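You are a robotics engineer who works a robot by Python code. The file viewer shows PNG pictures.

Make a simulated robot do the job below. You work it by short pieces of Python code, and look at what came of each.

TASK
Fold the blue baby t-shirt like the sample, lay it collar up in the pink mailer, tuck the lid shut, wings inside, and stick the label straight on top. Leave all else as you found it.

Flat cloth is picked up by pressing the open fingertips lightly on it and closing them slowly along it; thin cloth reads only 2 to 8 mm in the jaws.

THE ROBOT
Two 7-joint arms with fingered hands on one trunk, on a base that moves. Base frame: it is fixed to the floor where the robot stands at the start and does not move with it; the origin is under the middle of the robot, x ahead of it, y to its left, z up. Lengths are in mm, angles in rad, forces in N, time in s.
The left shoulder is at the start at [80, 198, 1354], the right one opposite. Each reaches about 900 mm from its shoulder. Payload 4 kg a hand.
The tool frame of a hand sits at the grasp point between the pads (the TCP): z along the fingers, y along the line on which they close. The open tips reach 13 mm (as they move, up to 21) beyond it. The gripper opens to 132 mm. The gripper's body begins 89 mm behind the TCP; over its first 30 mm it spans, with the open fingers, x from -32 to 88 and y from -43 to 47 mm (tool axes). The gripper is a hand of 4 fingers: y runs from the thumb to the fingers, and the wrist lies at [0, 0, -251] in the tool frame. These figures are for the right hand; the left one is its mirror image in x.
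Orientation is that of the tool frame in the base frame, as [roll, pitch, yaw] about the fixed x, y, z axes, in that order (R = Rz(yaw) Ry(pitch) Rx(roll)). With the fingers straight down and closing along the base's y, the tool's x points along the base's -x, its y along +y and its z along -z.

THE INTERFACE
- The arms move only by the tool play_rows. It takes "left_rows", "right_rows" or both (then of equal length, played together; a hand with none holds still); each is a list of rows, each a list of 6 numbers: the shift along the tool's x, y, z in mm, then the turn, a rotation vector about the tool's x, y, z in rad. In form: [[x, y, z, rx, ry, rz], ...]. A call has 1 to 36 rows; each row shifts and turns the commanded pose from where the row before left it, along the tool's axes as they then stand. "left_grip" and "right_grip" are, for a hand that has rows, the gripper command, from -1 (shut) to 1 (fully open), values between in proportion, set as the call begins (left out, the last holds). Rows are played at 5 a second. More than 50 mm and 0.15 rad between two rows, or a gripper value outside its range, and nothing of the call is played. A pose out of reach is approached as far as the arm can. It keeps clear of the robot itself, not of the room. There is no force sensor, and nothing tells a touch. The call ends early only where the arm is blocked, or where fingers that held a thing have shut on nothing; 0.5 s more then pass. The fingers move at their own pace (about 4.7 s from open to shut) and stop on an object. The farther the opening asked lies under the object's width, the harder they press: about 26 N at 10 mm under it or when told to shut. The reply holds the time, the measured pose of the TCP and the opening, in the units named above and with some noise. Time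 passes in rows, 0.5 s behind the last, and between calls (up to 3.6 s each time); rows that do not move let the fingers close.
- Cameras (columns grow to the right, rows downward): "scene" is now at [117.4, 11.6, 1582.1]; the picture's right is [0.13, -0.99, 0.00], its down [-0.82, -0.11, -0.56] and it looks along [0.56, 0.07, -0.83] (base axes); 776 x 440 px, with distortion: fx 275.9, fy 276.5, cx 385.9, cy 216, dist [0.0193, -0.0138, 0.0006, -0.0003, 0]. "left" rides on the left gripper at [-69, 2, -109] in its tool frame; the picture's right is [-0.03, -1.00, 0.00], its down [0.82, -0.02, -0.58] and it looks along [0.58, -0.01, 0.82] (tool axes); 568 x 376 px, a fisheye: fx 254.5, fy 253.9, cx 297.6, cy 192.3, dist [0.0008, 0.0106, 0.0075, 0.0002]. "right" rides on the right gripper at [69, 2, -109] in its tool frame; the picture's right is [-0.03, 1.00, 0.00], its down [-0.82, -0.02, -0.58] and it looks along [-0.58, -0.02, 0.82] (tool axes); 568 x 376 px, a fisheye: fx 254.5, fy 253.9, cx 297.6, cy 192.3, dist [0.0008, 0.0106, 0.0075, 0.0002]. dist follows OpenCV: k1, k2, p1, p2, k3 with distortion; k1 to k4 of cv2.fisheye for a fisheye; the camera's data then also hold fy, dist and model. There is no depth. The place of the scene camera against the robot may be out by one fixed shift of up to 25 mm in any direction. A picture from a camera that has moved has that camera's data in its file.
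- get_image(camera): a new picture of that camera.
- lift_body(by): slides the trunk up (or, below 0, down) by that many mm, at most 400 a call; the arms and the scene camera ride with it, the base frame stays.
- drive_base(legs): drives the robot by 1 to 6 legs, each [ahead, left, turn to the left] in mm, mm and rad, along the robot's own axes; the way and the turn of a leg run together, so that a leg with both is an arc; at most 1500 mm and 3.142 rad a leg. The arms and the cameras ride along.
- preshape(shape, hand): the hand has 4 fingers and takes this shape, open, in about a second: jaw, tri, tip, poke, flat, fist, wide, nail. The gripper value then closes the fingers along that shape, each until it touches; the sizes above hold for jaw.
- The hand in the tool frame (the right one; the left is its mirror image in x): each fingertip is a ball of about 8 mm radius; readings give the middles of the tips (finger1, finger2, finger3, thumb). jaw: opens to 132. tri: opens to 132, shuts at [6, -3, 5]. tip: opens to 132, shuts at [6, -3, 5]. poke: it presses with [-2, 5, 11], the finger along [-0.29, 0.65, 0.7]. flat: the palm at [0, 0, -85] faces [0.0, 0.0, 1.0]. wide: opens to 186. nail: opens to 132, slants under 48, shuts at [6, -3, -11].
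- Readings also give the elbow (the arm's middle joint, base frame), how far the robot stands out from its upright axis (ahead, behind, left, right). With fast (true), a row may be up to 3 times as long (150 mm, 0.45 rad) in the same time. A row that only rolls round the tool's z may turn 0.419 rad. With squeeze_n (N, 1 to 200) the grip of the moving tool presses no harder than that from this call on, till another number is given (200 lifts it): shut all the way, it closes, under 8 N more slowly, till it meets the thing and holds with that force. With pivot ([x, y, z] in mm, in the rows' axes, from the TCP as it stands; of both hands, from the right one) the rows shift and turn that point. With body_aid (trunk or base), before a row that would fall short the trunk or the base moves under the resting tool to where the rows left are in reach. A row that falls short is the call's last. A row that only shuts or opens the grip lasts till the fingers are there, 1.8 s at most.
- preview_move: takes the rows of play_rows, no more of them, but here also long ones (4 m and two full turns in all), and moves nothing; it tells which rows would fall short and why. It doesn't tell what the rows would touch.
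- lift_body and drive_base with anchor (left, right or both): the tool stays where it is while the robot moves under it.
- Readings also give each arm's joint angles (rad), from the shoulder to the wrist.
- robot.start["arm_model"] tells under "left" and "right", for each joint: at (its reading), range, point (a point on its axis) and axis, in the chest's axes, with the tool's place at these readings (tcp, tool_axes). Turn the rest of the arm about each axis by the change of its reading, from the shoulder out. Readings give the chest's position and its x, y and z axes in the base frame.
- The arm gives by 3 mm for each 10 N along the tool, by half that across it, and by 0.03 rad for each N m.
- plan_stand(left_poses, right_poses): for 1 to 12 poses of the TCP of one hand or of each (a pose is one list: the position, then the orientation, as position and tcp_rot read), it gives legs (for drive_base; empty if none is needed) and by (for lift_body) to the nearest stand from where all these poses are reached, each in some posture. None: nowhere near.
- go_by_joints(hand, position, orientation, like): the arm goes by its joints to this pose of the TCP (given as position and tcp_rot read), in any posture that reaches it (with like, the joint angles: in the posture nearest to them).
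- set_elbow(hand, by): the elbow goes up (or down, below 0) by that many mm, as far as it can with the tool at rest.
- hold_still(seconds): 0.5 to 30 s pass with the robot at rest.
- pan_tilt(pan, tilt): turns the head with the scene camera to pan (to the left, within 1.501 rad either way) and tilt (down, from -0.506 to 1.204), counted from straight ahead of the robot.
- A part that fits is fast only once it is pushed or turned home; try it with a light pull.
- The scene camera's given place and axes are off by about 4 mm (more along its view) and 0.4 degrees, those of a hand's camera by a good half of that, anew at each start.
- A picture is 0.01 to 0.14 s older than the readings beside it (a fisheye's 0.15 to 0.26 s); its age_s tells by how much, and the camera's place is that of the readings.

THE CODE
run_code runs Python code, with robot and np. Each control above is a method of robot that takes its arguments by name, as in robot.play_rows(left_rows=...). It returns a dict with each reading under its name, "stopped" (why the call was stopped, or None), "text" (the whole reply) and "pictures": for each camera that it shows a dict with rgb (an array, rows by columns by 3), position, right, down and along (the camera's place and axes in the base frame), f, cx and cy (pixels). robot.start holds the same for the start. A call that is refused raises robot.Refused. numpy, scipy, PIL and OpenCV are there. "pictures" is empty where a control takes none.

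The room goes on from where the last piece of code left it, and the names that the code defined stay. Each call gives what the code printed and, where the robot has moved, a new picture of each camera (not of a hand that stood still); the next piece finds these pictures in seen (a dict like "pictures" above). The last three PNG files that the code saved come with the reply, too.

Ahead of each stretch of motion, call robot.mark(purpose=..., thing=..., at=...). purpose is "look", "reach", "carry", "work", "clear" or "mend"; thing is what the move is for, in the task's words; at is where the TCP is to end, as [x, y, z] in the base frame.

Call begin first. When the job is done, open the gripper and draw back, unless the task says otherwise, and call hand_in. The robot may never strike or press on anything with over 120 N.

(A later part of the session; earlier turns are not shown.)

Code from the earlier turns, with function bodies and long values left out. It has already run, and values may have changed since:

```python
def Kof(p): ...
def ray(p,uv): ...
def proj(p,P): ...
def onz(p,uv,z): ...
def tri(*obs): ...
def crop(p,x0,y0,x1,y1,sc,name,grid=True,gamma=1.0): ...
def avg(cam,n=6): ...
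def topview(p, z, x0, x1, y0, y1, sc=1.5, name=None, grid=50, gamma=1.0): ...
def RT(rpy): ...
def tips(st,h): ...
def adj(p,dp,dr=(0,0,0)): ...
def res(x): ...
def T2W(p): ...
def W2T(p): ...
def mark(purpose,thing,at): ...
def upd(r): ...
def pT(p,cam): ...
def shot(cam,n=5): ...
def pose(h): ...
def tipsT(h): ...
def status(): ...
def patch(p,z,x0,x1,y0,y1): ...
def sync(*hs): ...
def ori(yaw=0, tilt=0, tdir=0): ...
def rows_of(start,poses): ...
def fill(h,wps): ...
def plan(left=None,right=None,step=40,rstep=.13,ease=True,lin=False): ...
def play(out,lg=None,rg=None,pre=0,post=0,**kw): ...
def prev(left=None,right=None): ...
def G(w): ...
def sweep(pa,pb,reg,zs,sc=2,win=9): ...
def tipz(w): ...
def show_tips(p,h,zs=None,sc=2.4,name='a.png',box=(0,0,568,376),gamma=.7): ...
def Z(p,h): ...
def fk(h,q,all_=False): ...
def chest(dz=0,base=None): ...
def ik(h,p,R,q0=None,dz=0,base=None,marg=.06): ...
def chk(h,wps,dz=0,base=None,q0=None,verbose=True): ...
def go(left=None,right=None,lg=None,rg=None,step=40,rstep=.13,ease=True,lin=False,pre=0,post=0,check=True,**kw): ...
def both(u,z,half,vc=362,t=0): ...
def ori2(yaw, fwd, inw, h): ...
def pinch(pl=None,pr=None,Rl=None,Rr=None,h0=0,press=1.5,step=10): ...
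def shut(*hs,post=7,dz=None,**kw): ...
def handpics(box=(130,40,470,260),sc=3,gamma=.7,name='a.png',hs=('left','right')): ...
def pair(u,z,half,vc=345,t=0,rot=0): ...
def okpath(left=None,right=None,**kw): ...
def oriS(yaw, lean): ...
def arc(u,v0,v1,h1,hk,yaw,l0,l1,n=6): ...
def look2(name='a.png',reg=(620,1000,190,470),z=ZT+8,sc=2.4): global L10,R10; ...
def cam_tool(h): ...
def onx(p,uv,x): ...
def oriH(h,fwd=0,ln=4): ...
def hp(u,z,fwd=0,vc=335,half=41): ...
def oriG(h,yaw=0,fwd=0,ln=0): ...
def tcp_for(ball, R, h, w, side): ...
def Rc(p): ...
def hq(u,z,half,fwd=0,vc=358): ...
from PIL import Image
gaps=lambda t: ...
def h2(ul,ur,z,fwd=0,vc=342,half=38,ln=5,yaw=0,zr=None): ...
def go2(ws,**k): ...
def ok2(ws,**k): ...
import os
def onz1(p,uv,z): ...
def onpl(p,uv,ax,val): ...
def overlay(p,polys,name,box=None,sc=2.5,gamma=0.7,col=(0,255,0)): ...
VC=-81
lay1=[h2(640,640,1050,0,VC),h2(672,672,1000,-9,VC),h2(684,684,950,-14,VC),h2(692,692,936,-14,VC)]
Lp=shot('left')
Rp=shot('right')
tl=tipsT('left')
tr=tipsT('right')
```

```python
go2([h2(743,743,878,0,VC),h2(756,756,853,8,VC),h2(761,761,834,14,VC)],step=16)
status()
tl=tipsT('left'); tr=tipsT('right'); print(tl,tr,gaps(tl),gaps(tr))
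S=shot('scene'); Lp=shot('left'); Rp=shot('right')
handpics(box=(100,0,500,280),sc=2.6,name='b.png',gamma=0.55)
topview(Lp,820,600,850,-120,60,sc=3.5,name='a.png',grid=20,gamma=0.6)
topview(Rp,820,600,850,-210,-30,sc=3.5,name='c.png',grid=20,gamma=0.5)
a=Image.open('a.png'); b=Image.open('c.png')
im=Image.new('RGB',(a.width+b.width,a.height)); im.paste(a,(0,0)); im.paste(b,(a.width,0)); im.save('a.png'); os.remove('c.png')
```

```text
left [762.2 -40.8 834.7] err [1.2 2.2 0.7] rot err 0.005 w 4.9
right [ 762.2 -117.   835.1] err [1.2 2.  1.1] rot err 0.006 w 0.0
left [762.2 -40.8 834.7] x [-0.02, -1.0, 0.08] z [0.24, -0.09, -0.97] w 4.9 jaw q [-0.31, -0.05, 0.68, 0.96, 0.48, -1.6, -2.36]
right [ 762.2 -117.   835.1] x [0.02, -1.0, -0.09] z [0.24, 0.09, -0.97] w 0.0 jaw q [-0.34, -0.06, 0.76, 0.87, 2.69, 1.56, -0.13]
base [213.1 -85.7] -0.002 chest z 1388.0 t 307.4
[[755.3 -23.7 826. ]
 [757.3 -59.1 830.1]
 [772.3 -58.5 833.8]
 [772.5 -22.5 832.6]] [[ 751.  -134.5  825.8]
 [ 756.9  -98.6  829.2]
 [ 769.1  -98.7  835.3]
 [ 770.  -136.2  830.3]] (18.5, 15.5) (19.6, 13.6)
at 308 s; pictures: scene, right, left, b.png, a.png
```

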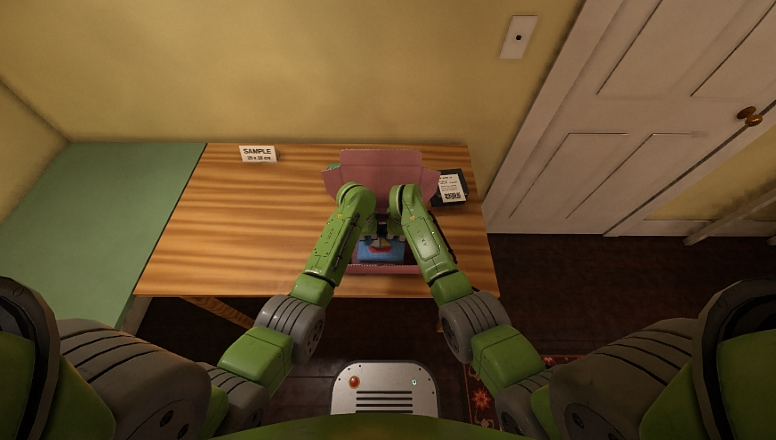

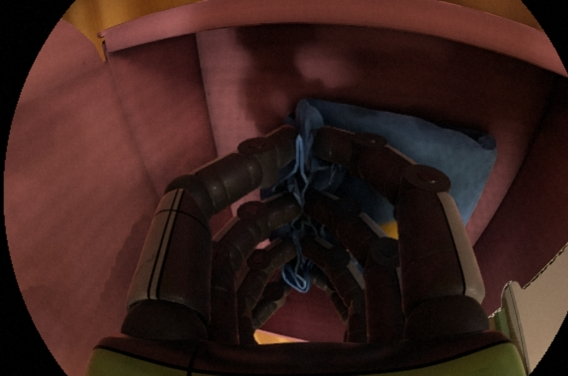

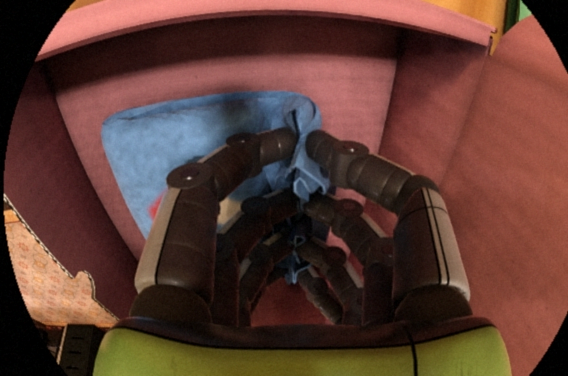

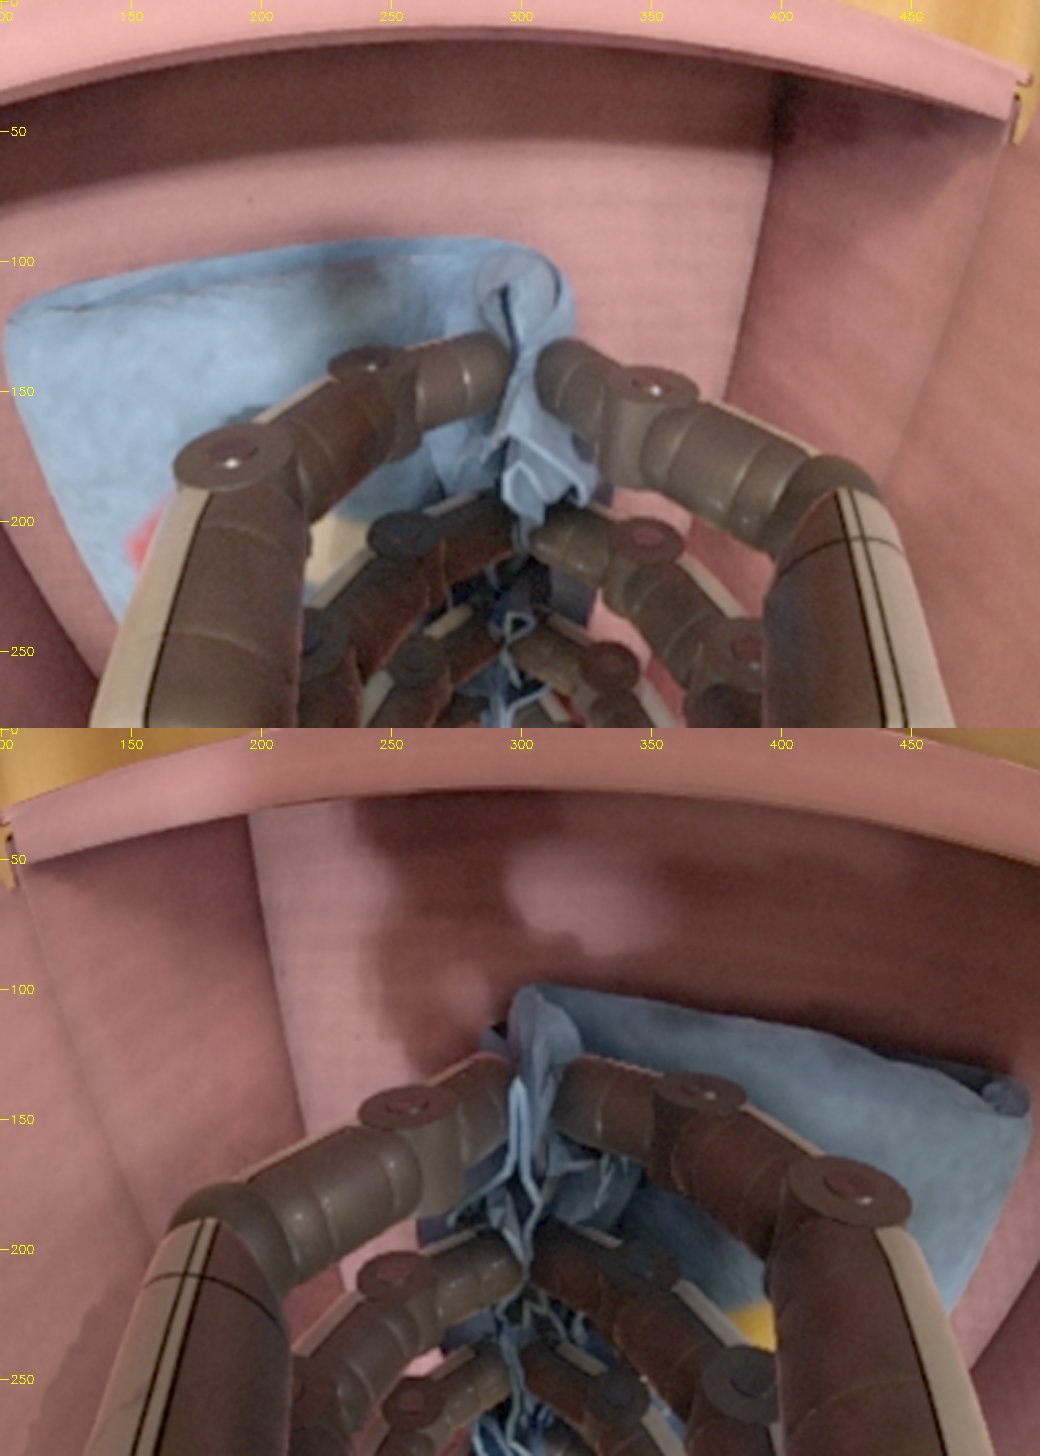

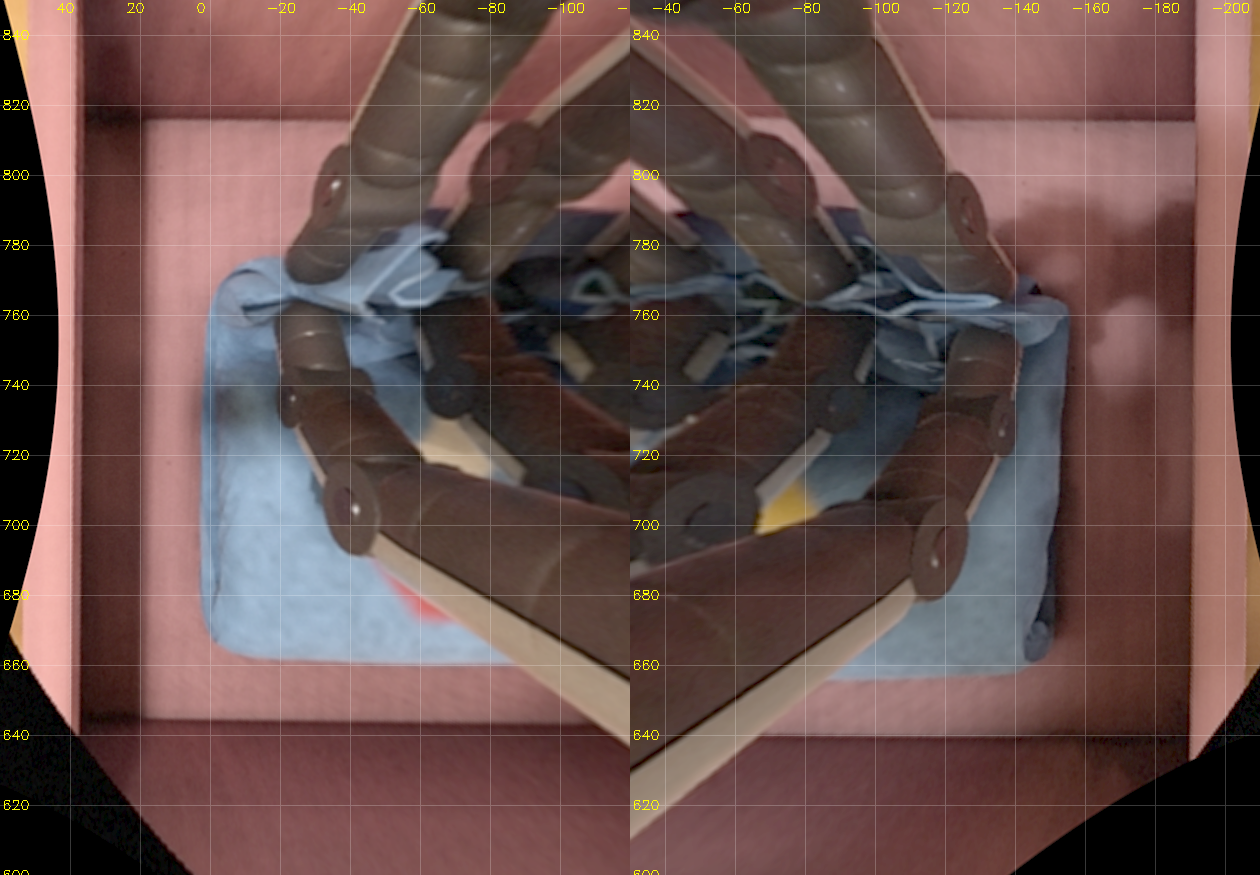

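```python
go2([h2(754,754,830,18,VC),h2(743,743,829,22,VC)],step=8)
tl=tipsT('left'); tr=tipsT('right'); print(tl,tr,gaps(tl),gaps(tr))
def both(z,reg=(600,850),name='a.png',sc=3.5,vl=(-120,60),vr=(-210,-30)):
    global Lp,Rp
    Lp=shot('left'); Rp=shot('right')
    topview(Lp,z,reg[0],reg[1],vl[0],vl[1],sc=sc,name='t1.png',grid=20,gamma=0.6)
    topview(Rp,z,reg[0],reg[1],vr[0],vr[1],sc=sc,name='t2.png',grid=20,gamma=0.5)
    a=Image.open('t1.png'); b=Image.open('t2.png')
    im=Image.new('RGB',(a.width+b.width,a.height)); im.paste(a,(0,0)); im.paste(b,(a.width,0)); os.remove('t1.png'); os.remove('t2.png'); im.save(name)
both(820)
```

```text
left [744.6 -41.3 831.1] err [1.6 1.7 2.1] rot err 0.005 w 4.6
right [ 744.7 -117.3  830.9] err [1.7 1.7 1.9] rot err 0.003 w 0.0
[[739.1 -23.5 822.4]
 [740.5 -59.9 826.1]
 [754.6 -58.9 831.7]
 [755.1 -24.5 829.1]] [[ 735.  -134.9  820.2]
 [ 740.3  -98.9  824.2]
 [ 751.5  -99.   832. ]
 [ 753.1 -136.5  827.4]] (17.4, 15.2) (19.6, 13.6)
at 309 s; pictures: scene, right, left, a.png
```

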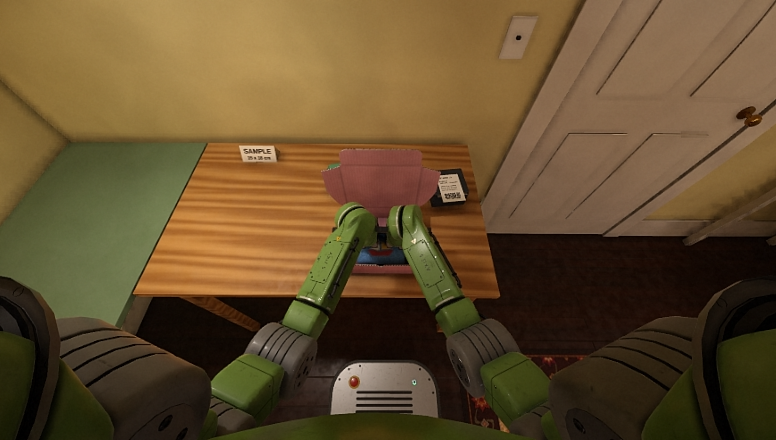

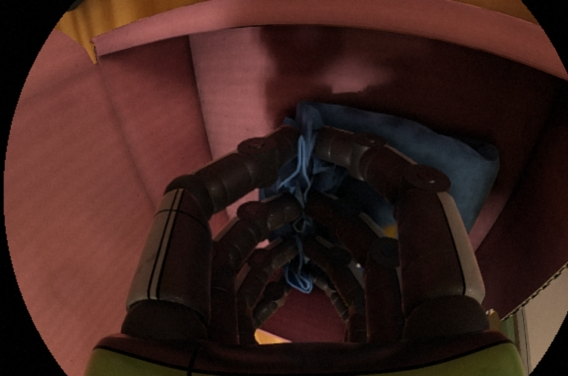

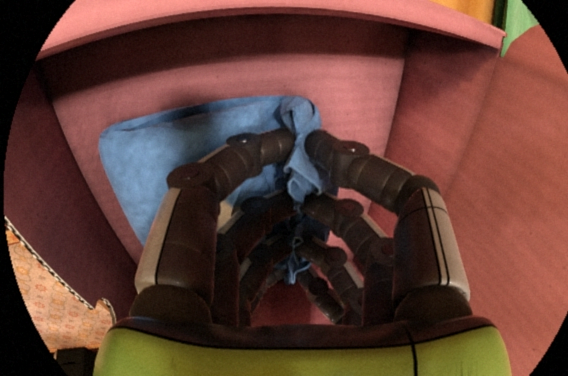

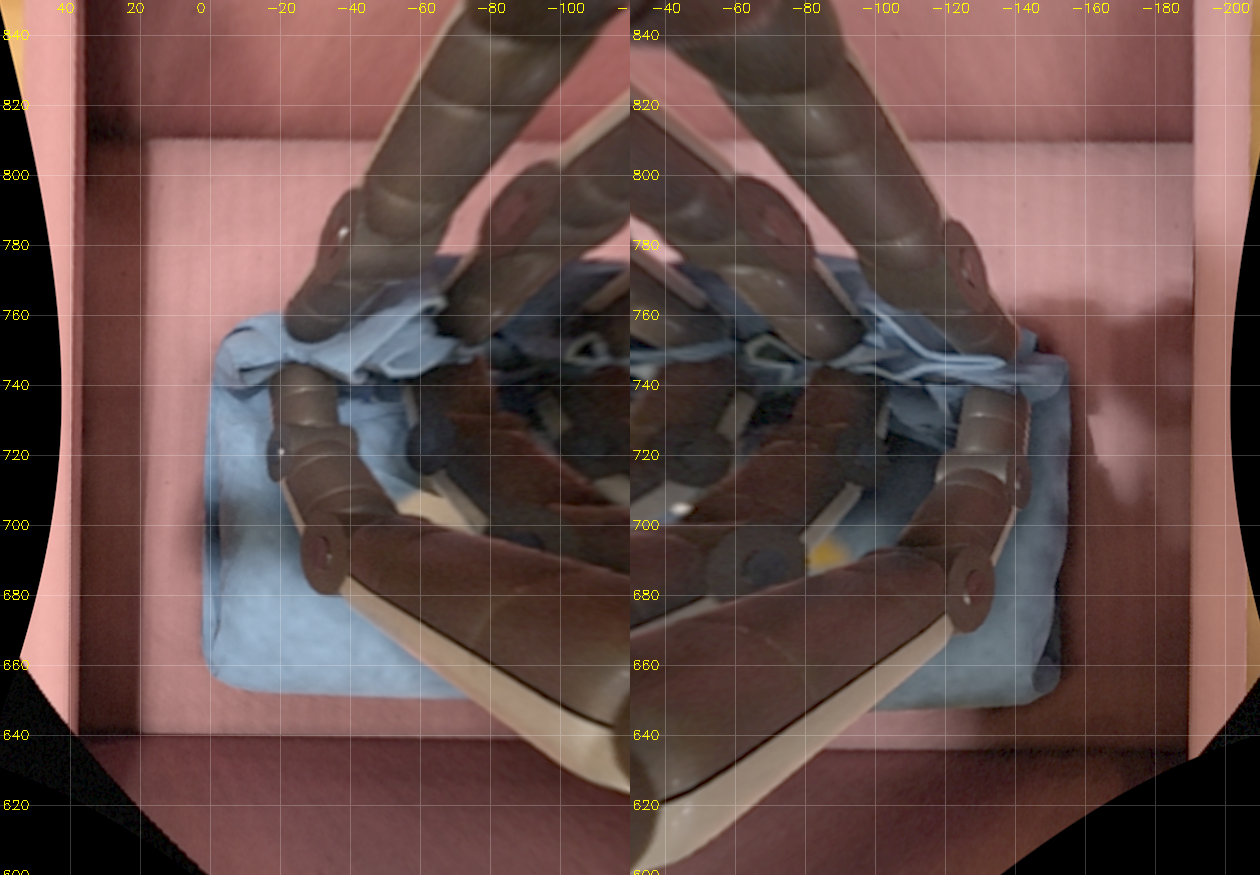

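```python
go2([h2(732,732,829,24,VC)],step=5,ease=False)
mark('clear','folded blue t-shirt in the pink mailer',(790,-43,845))
go2([h2(734,734,831,25,VC),h2(741,741,836,27,VC),h2(748,748,841,28,VC)],lg=G(28),rg=G(28),step=2.6,ease=False,post=3,check=False)
tl=tipsT('left'); tr=tipsT('right'); print(tl,tr,gaps(tl),gaps(tr))
both(822)
handpics(box=(100,40,480,300),sc=2.7,name='b.png',gamma=0.5)
```

```text
left [734.  -41.2 830.4] err [2.  1.8 1.4] rot err 0.002 w 4.6
right [ 733.7 -117.3  831.2] err [1.7 1.7 2.2] rot err 0.004 w 0.0
left [748.5 -40.5 840.6] err [ 0.5  2.5 -0.4] rot err 0.004 w 13.8
right [ 749.  -118.1  840.8] err [ 1.   0.9 -0.2] rot err 0.005 w 13.2
[[740.4 -23.3 828.5]
 [739.  -58.6 831.1]
 [763.  -58.7 844. ]
 [764.7 -23.2 842. ]] [[ 740.4 -135.7  829.1]
 [ 738.6 -100.2  832.2]
 [ 761.8 -100.3  844.5]
 [ 763.6 -135.2  842.6]] (27.8, 27.3) (26.8, 26.3)
at 314 s; pictures: scene, right, left, a.png, b.png
```

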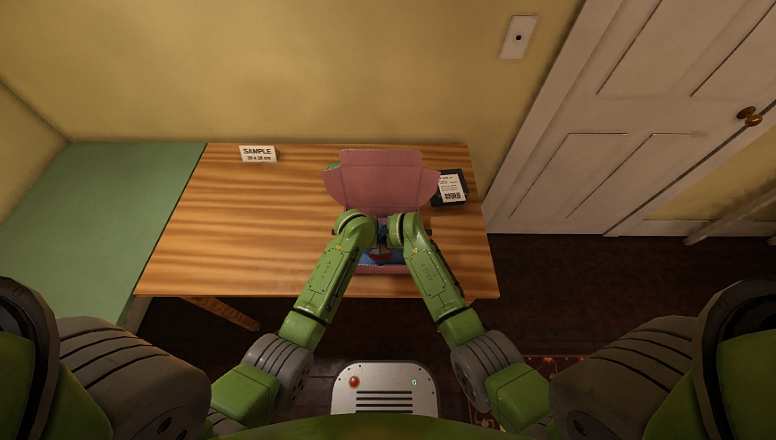

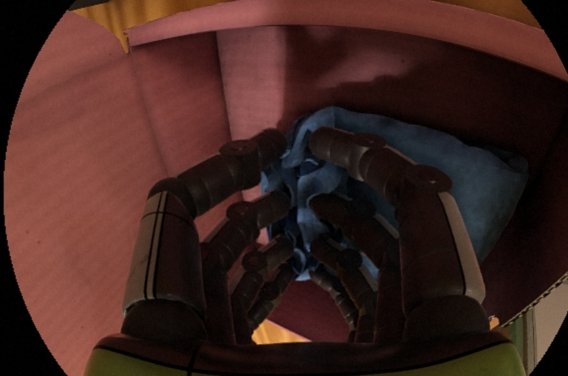

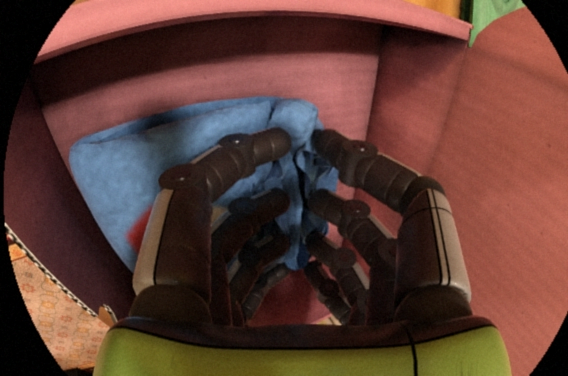

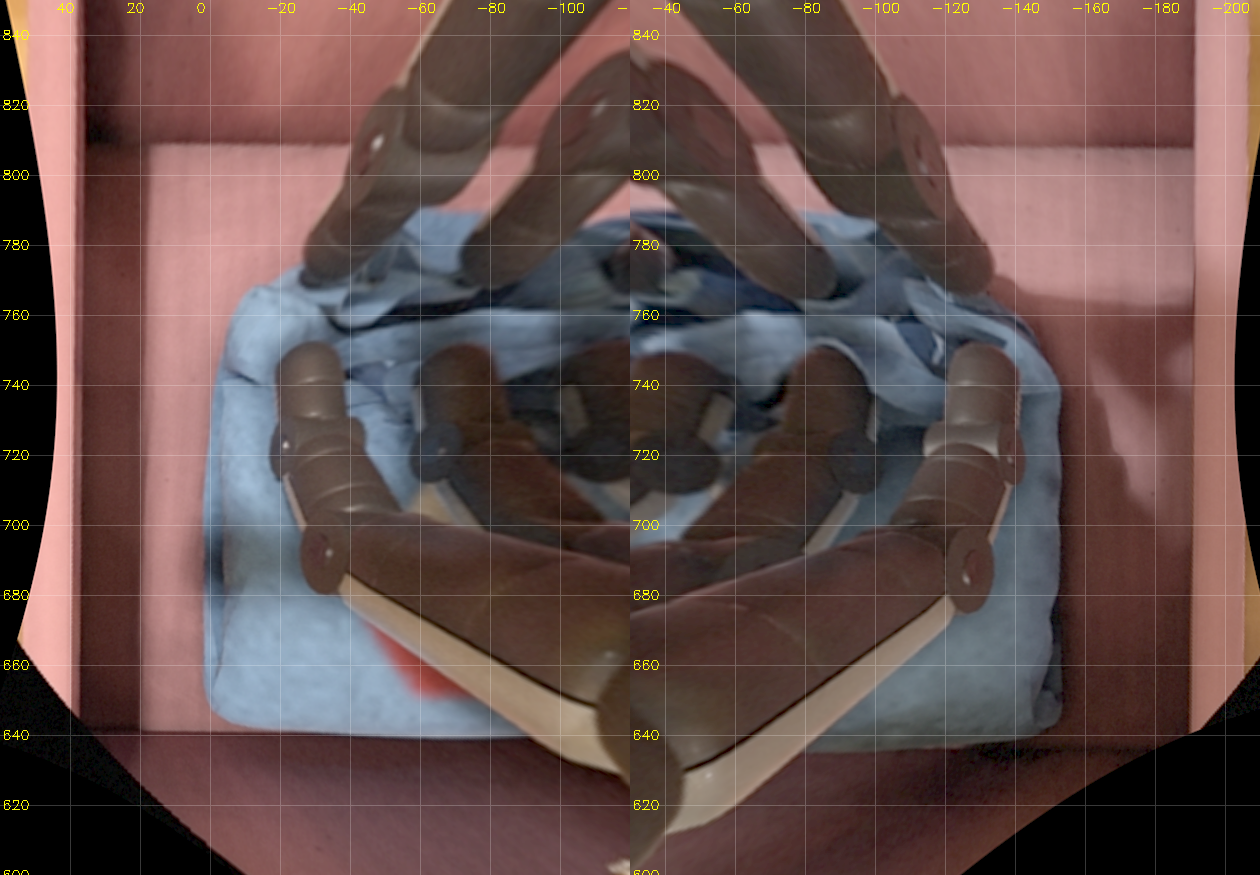

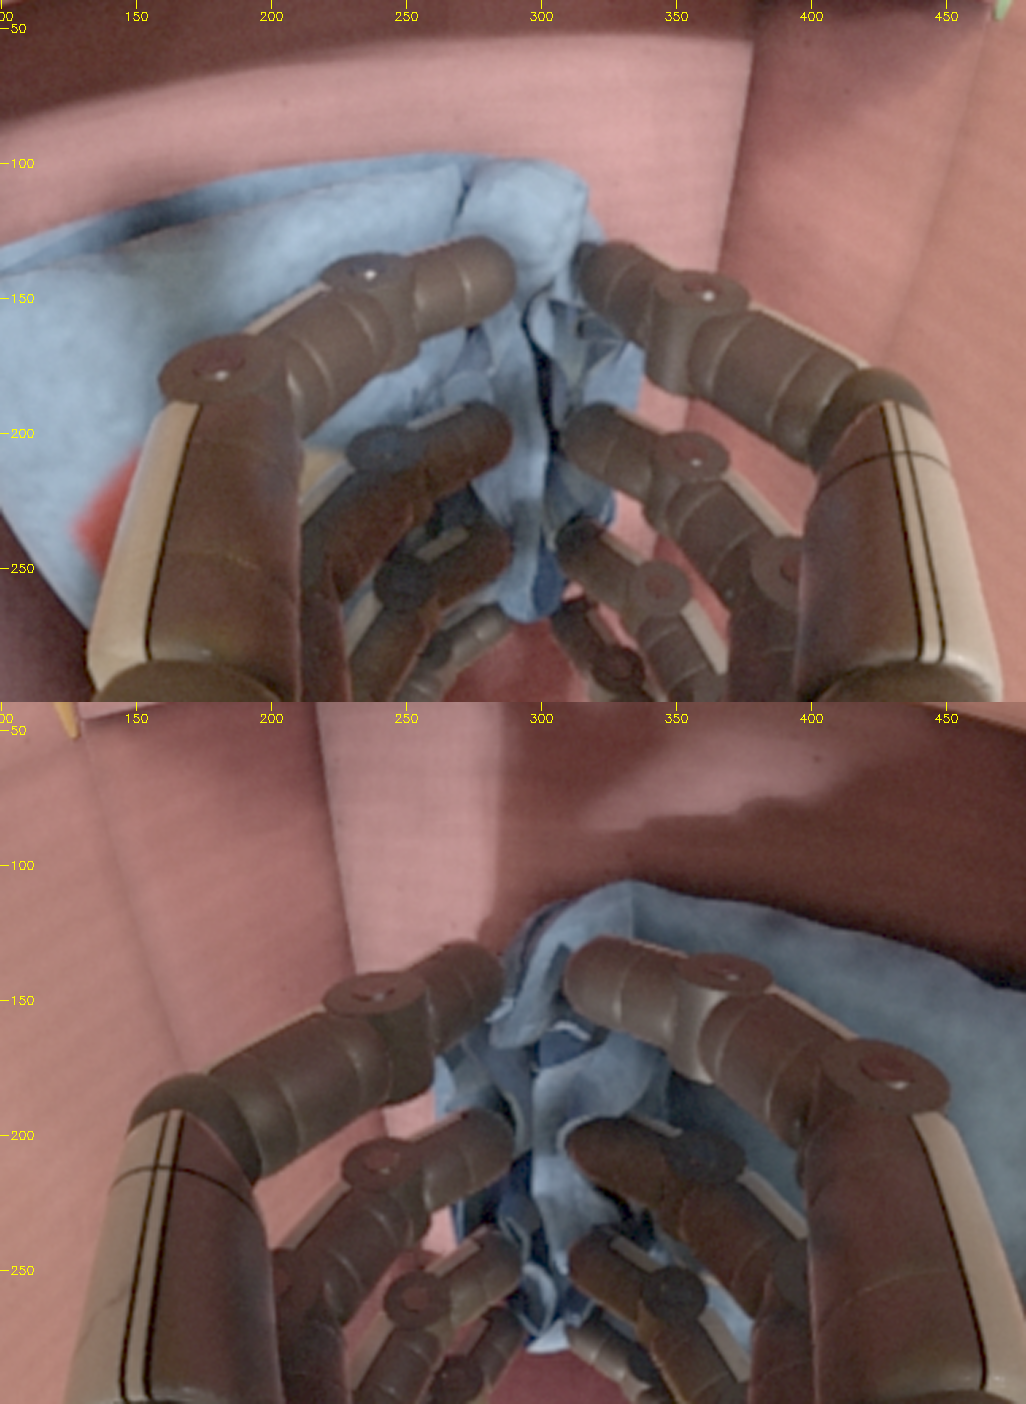

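```python
mark('work','collar of the blue t-shirt (smooth flat)',(793,-43,840))
go2([h2(762,762,842,32,VC),h2(778,778,842,37,VC),h2(793,793,840,42,VC)],lg=G(14),rg=G(14),step=7,ease=False)
tl=tipsT('left'); tr=tipsT('right'); print(tl,tr,gaps(tl),gaps(tr))
both(822)
handpics(box=(60,40,440,300),sc=2.7,name='b.png',gamma=0.5)
```

```text
left [793.7 -40.6 839.1] err [ 0.7  2.4 -0.9] rot err 0.001 w 15.1
right [ 793.4 -117.3  839.5] err [ 0.4  1.7 -0.5] rot err 0.009 w 14.3
[[786.3 -22.9 824.9]
 [785.  -58.6 826.3]
 [806.8 -59.1 846. ]
 [809.1 -23.4 844.4]] [[ 786.1 -135.   824.3]
 [ 784.4  -99.5  827.3]
 [ 806.9  -99.5  846.6]
 [ 808.7 -135.   844.2]] (30.0, 29.4) (30.1, 29.6)
at 316 s; pictures: scene, right, left, a.png, b.png
```

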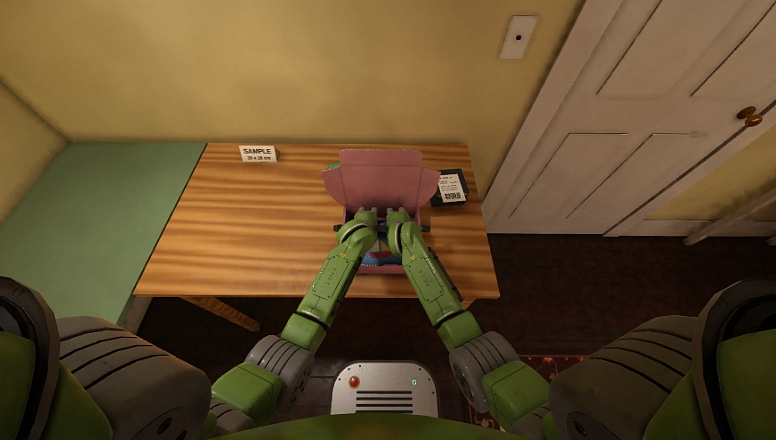

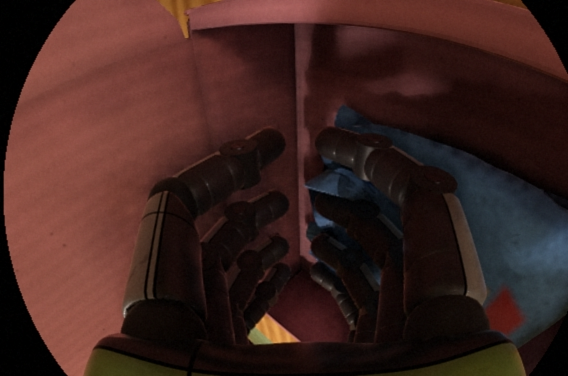

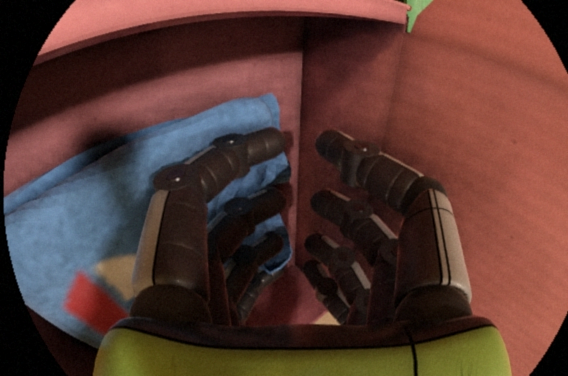

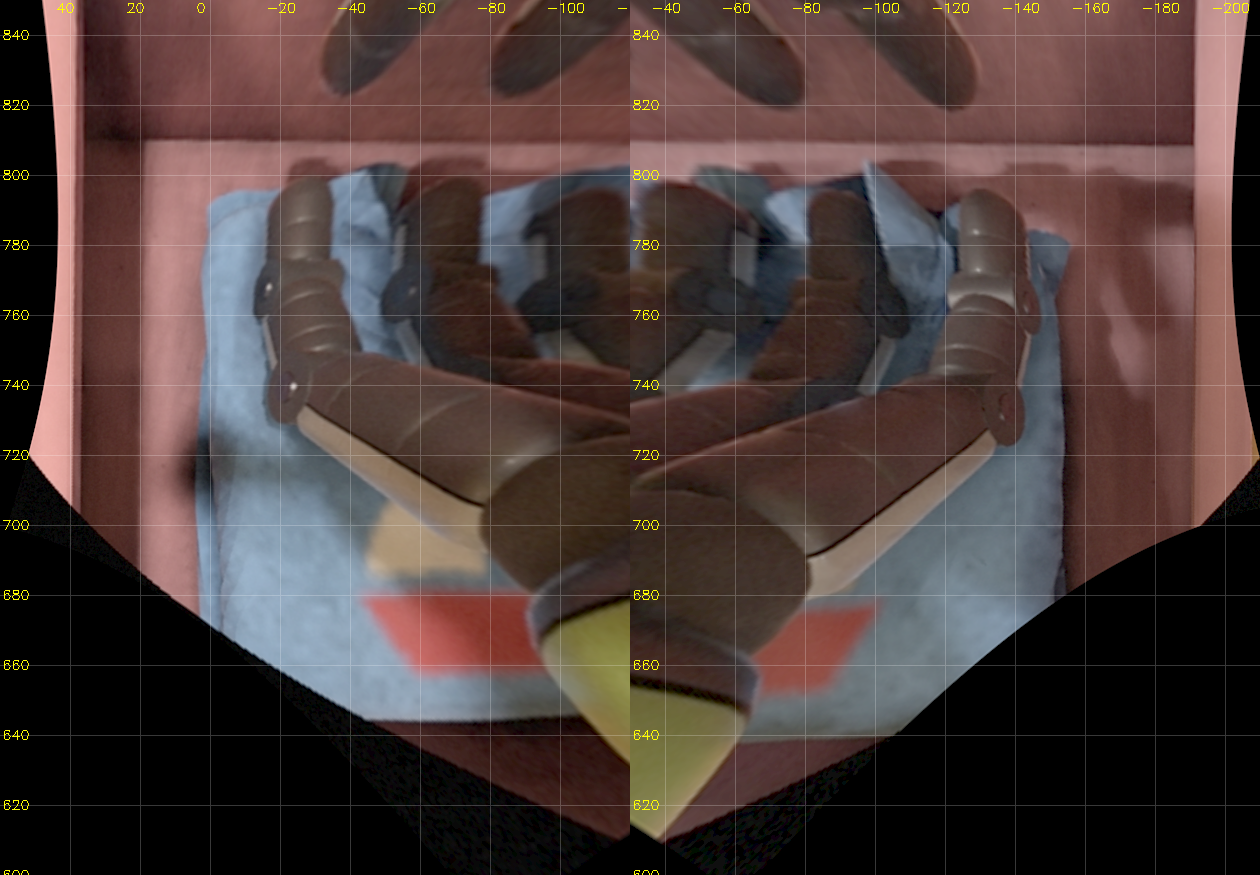

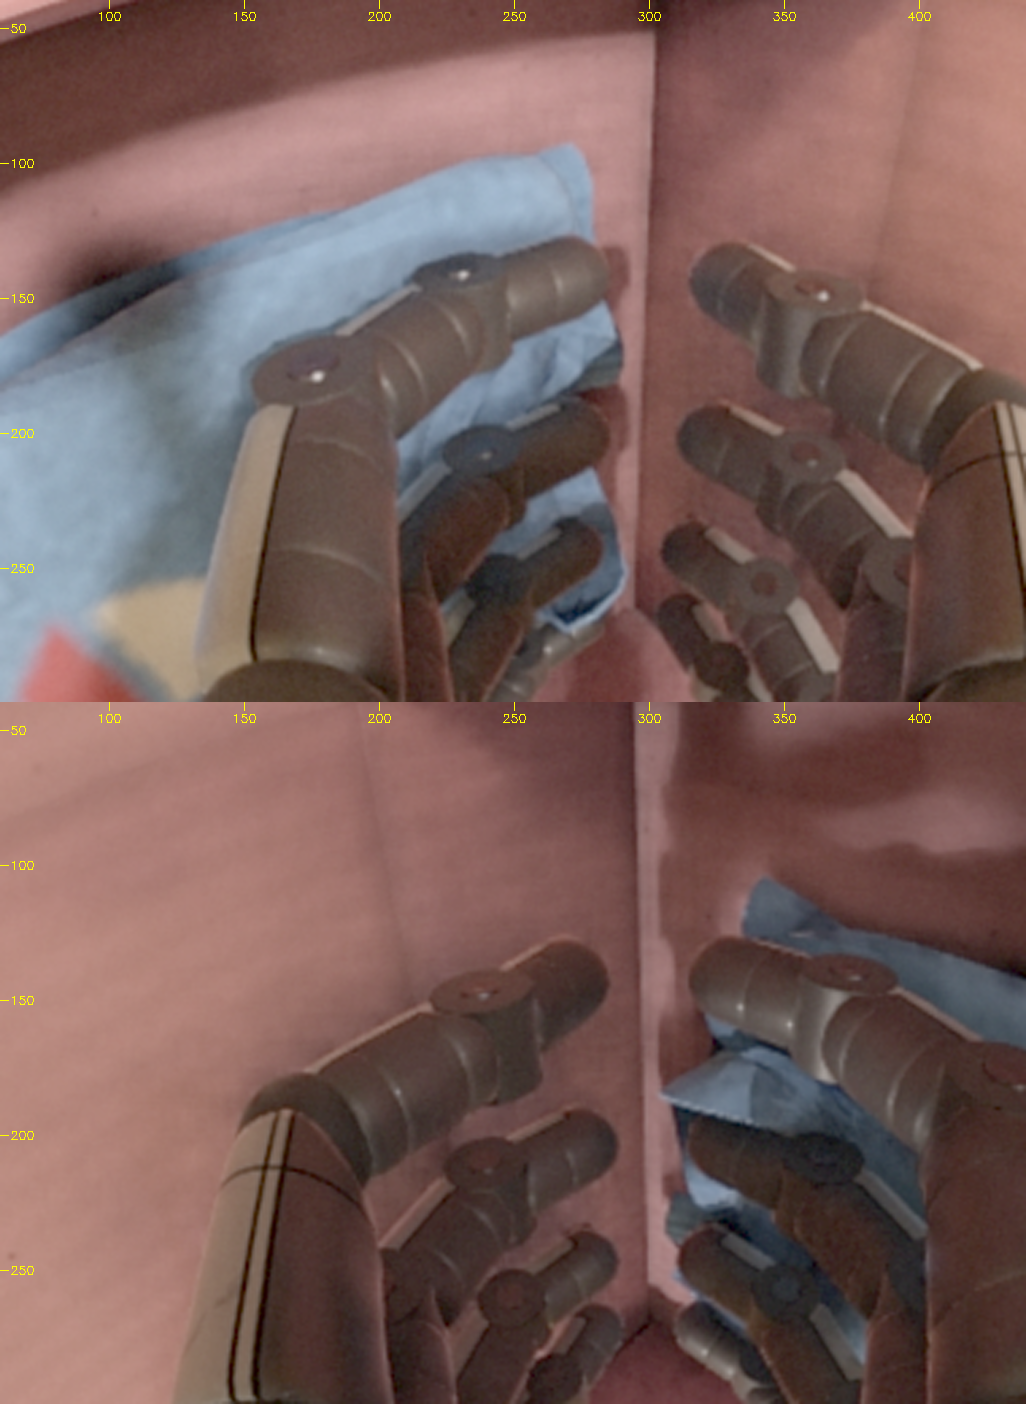

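```python
mark('clear','folded blue t-shirt in the pink mailer',(735,85,1020))
ws=[h2(793,793,856,42,VC),h2(786,786,885,40,VC),h2(762,762,945,30,-79,70,9),h2(735,735,1020,12,-77,165,15)]
go2(ws,lg=G(24),rg=G(24),step=30)
status()
S=shot('scene'); Lp=shot('left'); Rp=shot('right')
topview(S,822,590,860,-220,70,sc=3.4,name='a.png',grid=20,gamma=0.6)
im=np.concatenate([Lp['rgb'],Rp['rgb']],1); im=(255*(im/255.)**0.7).astype(np.uint8)
Image.fromarray(im).resize((im.shape[1]*3//2,im.shape[0]*3//2),Image.LANCZOS).save('c.png')
both(824,reg=(610,840),name='b.png',vl=(-190,40),vr=(-190,40),sc=3.3)
```

```text
left [ 736.8   90.8 1019.1] err [ 1.8  2.8 -0.9] rot err 0.002 w 24.8
right [ 736.4 -239.7 1019.8] err [ 1.4  2.3 -0.2] rot err 0.005 w 23.2
left [ 736.8   90.8 1019.1] x [-0.06, -0.97, 0.25] z [0.2, -0.26, -0.94] w 24.8 jaw q [0.11, -0.3, 1.19, 1.15, 1.16, -2.34, -2.31]
right [ 736.4 -239.7 1019.8] x [0.06, -0.97, -0.26] z [0.2, 0.26, -0.94] w 23.2 jaw q [0.06, -0.34, 1.25, 1.11, 2.6, 2.29, -0.82]
base [213.1 -85.7] -0.002 chest z 1391.0 t 318.7
at 319 s; pictures: scene, right, left, a.png, c.png, b.png
```

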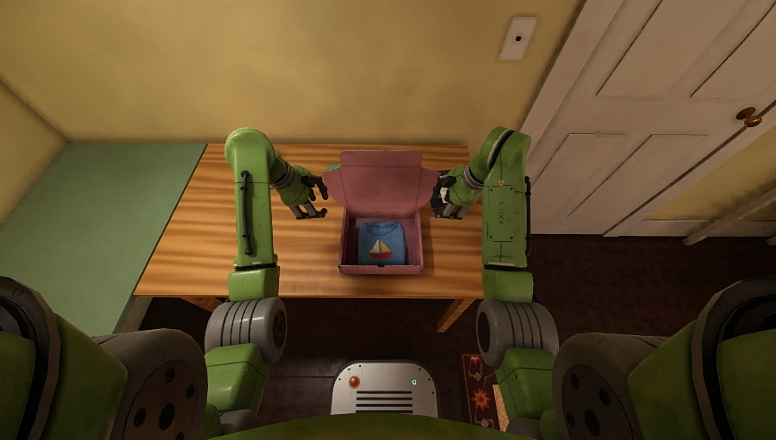

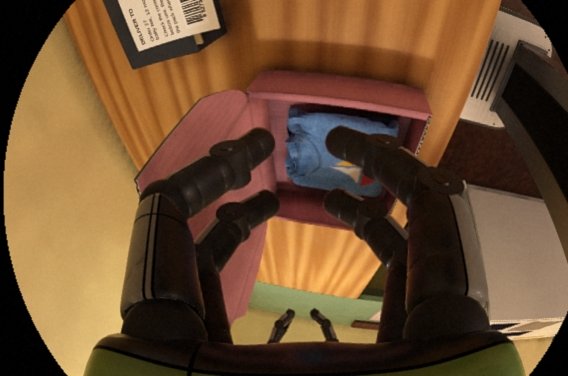

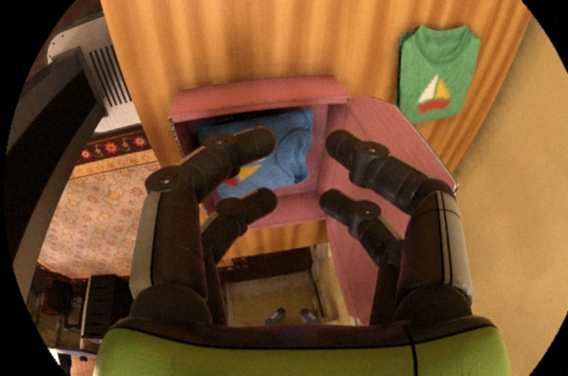

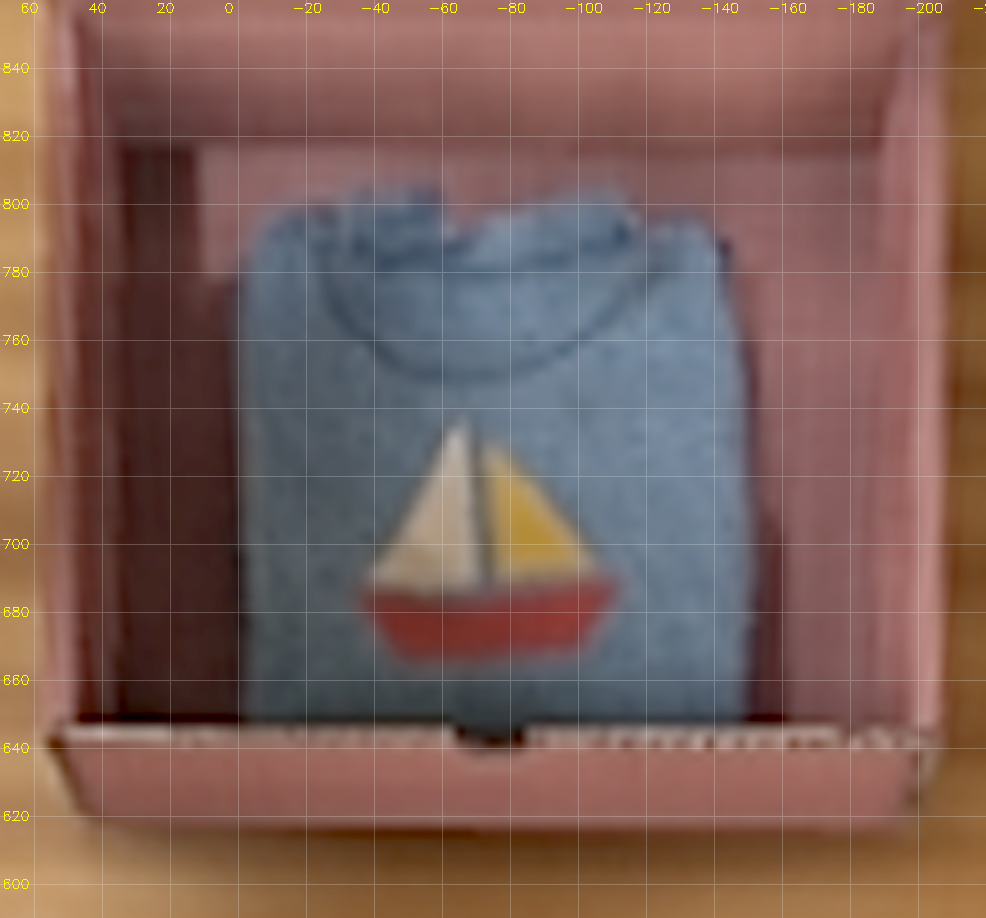

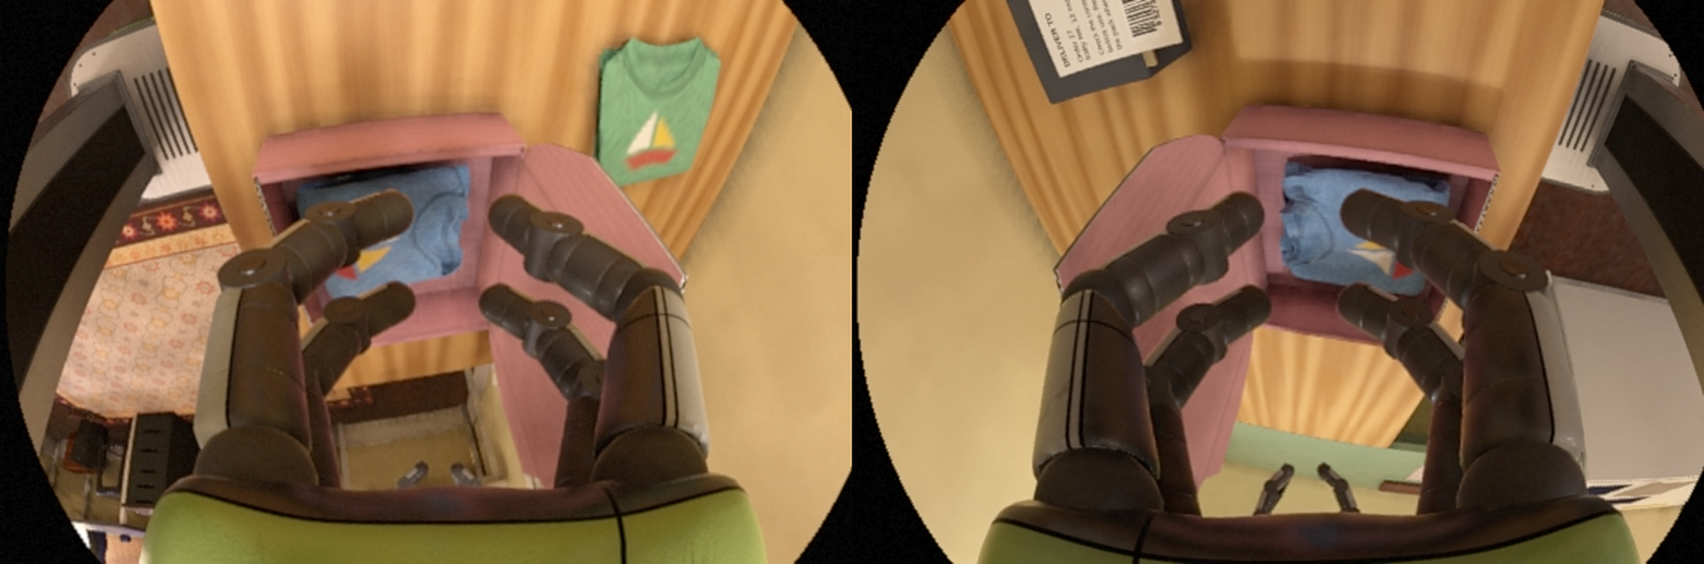

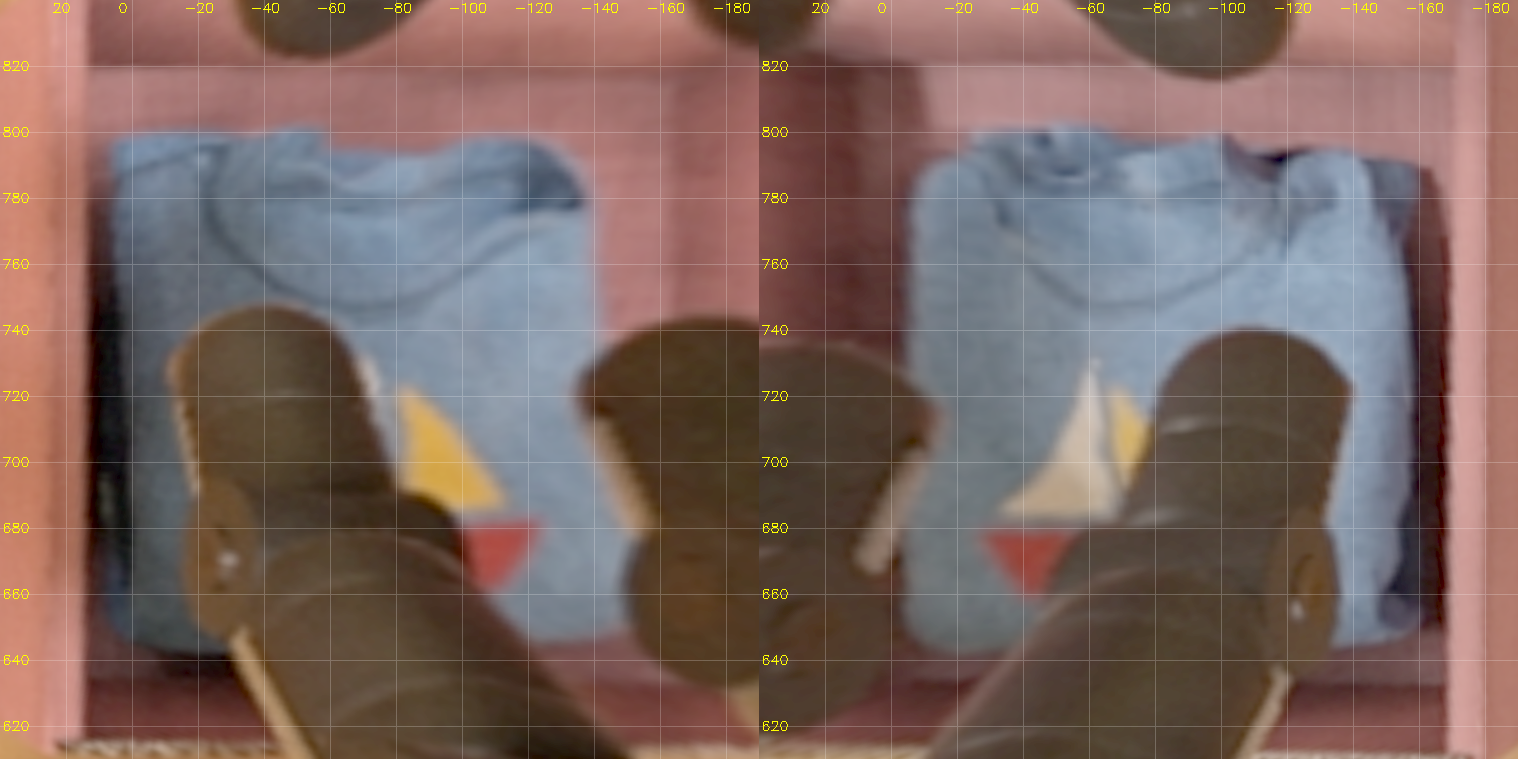

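```python
topview(Lp,822,880,1130,-70,180,sc=3.3,name='a.png',grid=20,gamma=0.6)
crop(Lp,180,95,330,205,7,'b.png',gamma=0.55)
crop(Rp,270,90,410,205,7,'c.png',gamma=0.55)
```

```text
at 319 s; pictures: a.png, b.png, c.png
```

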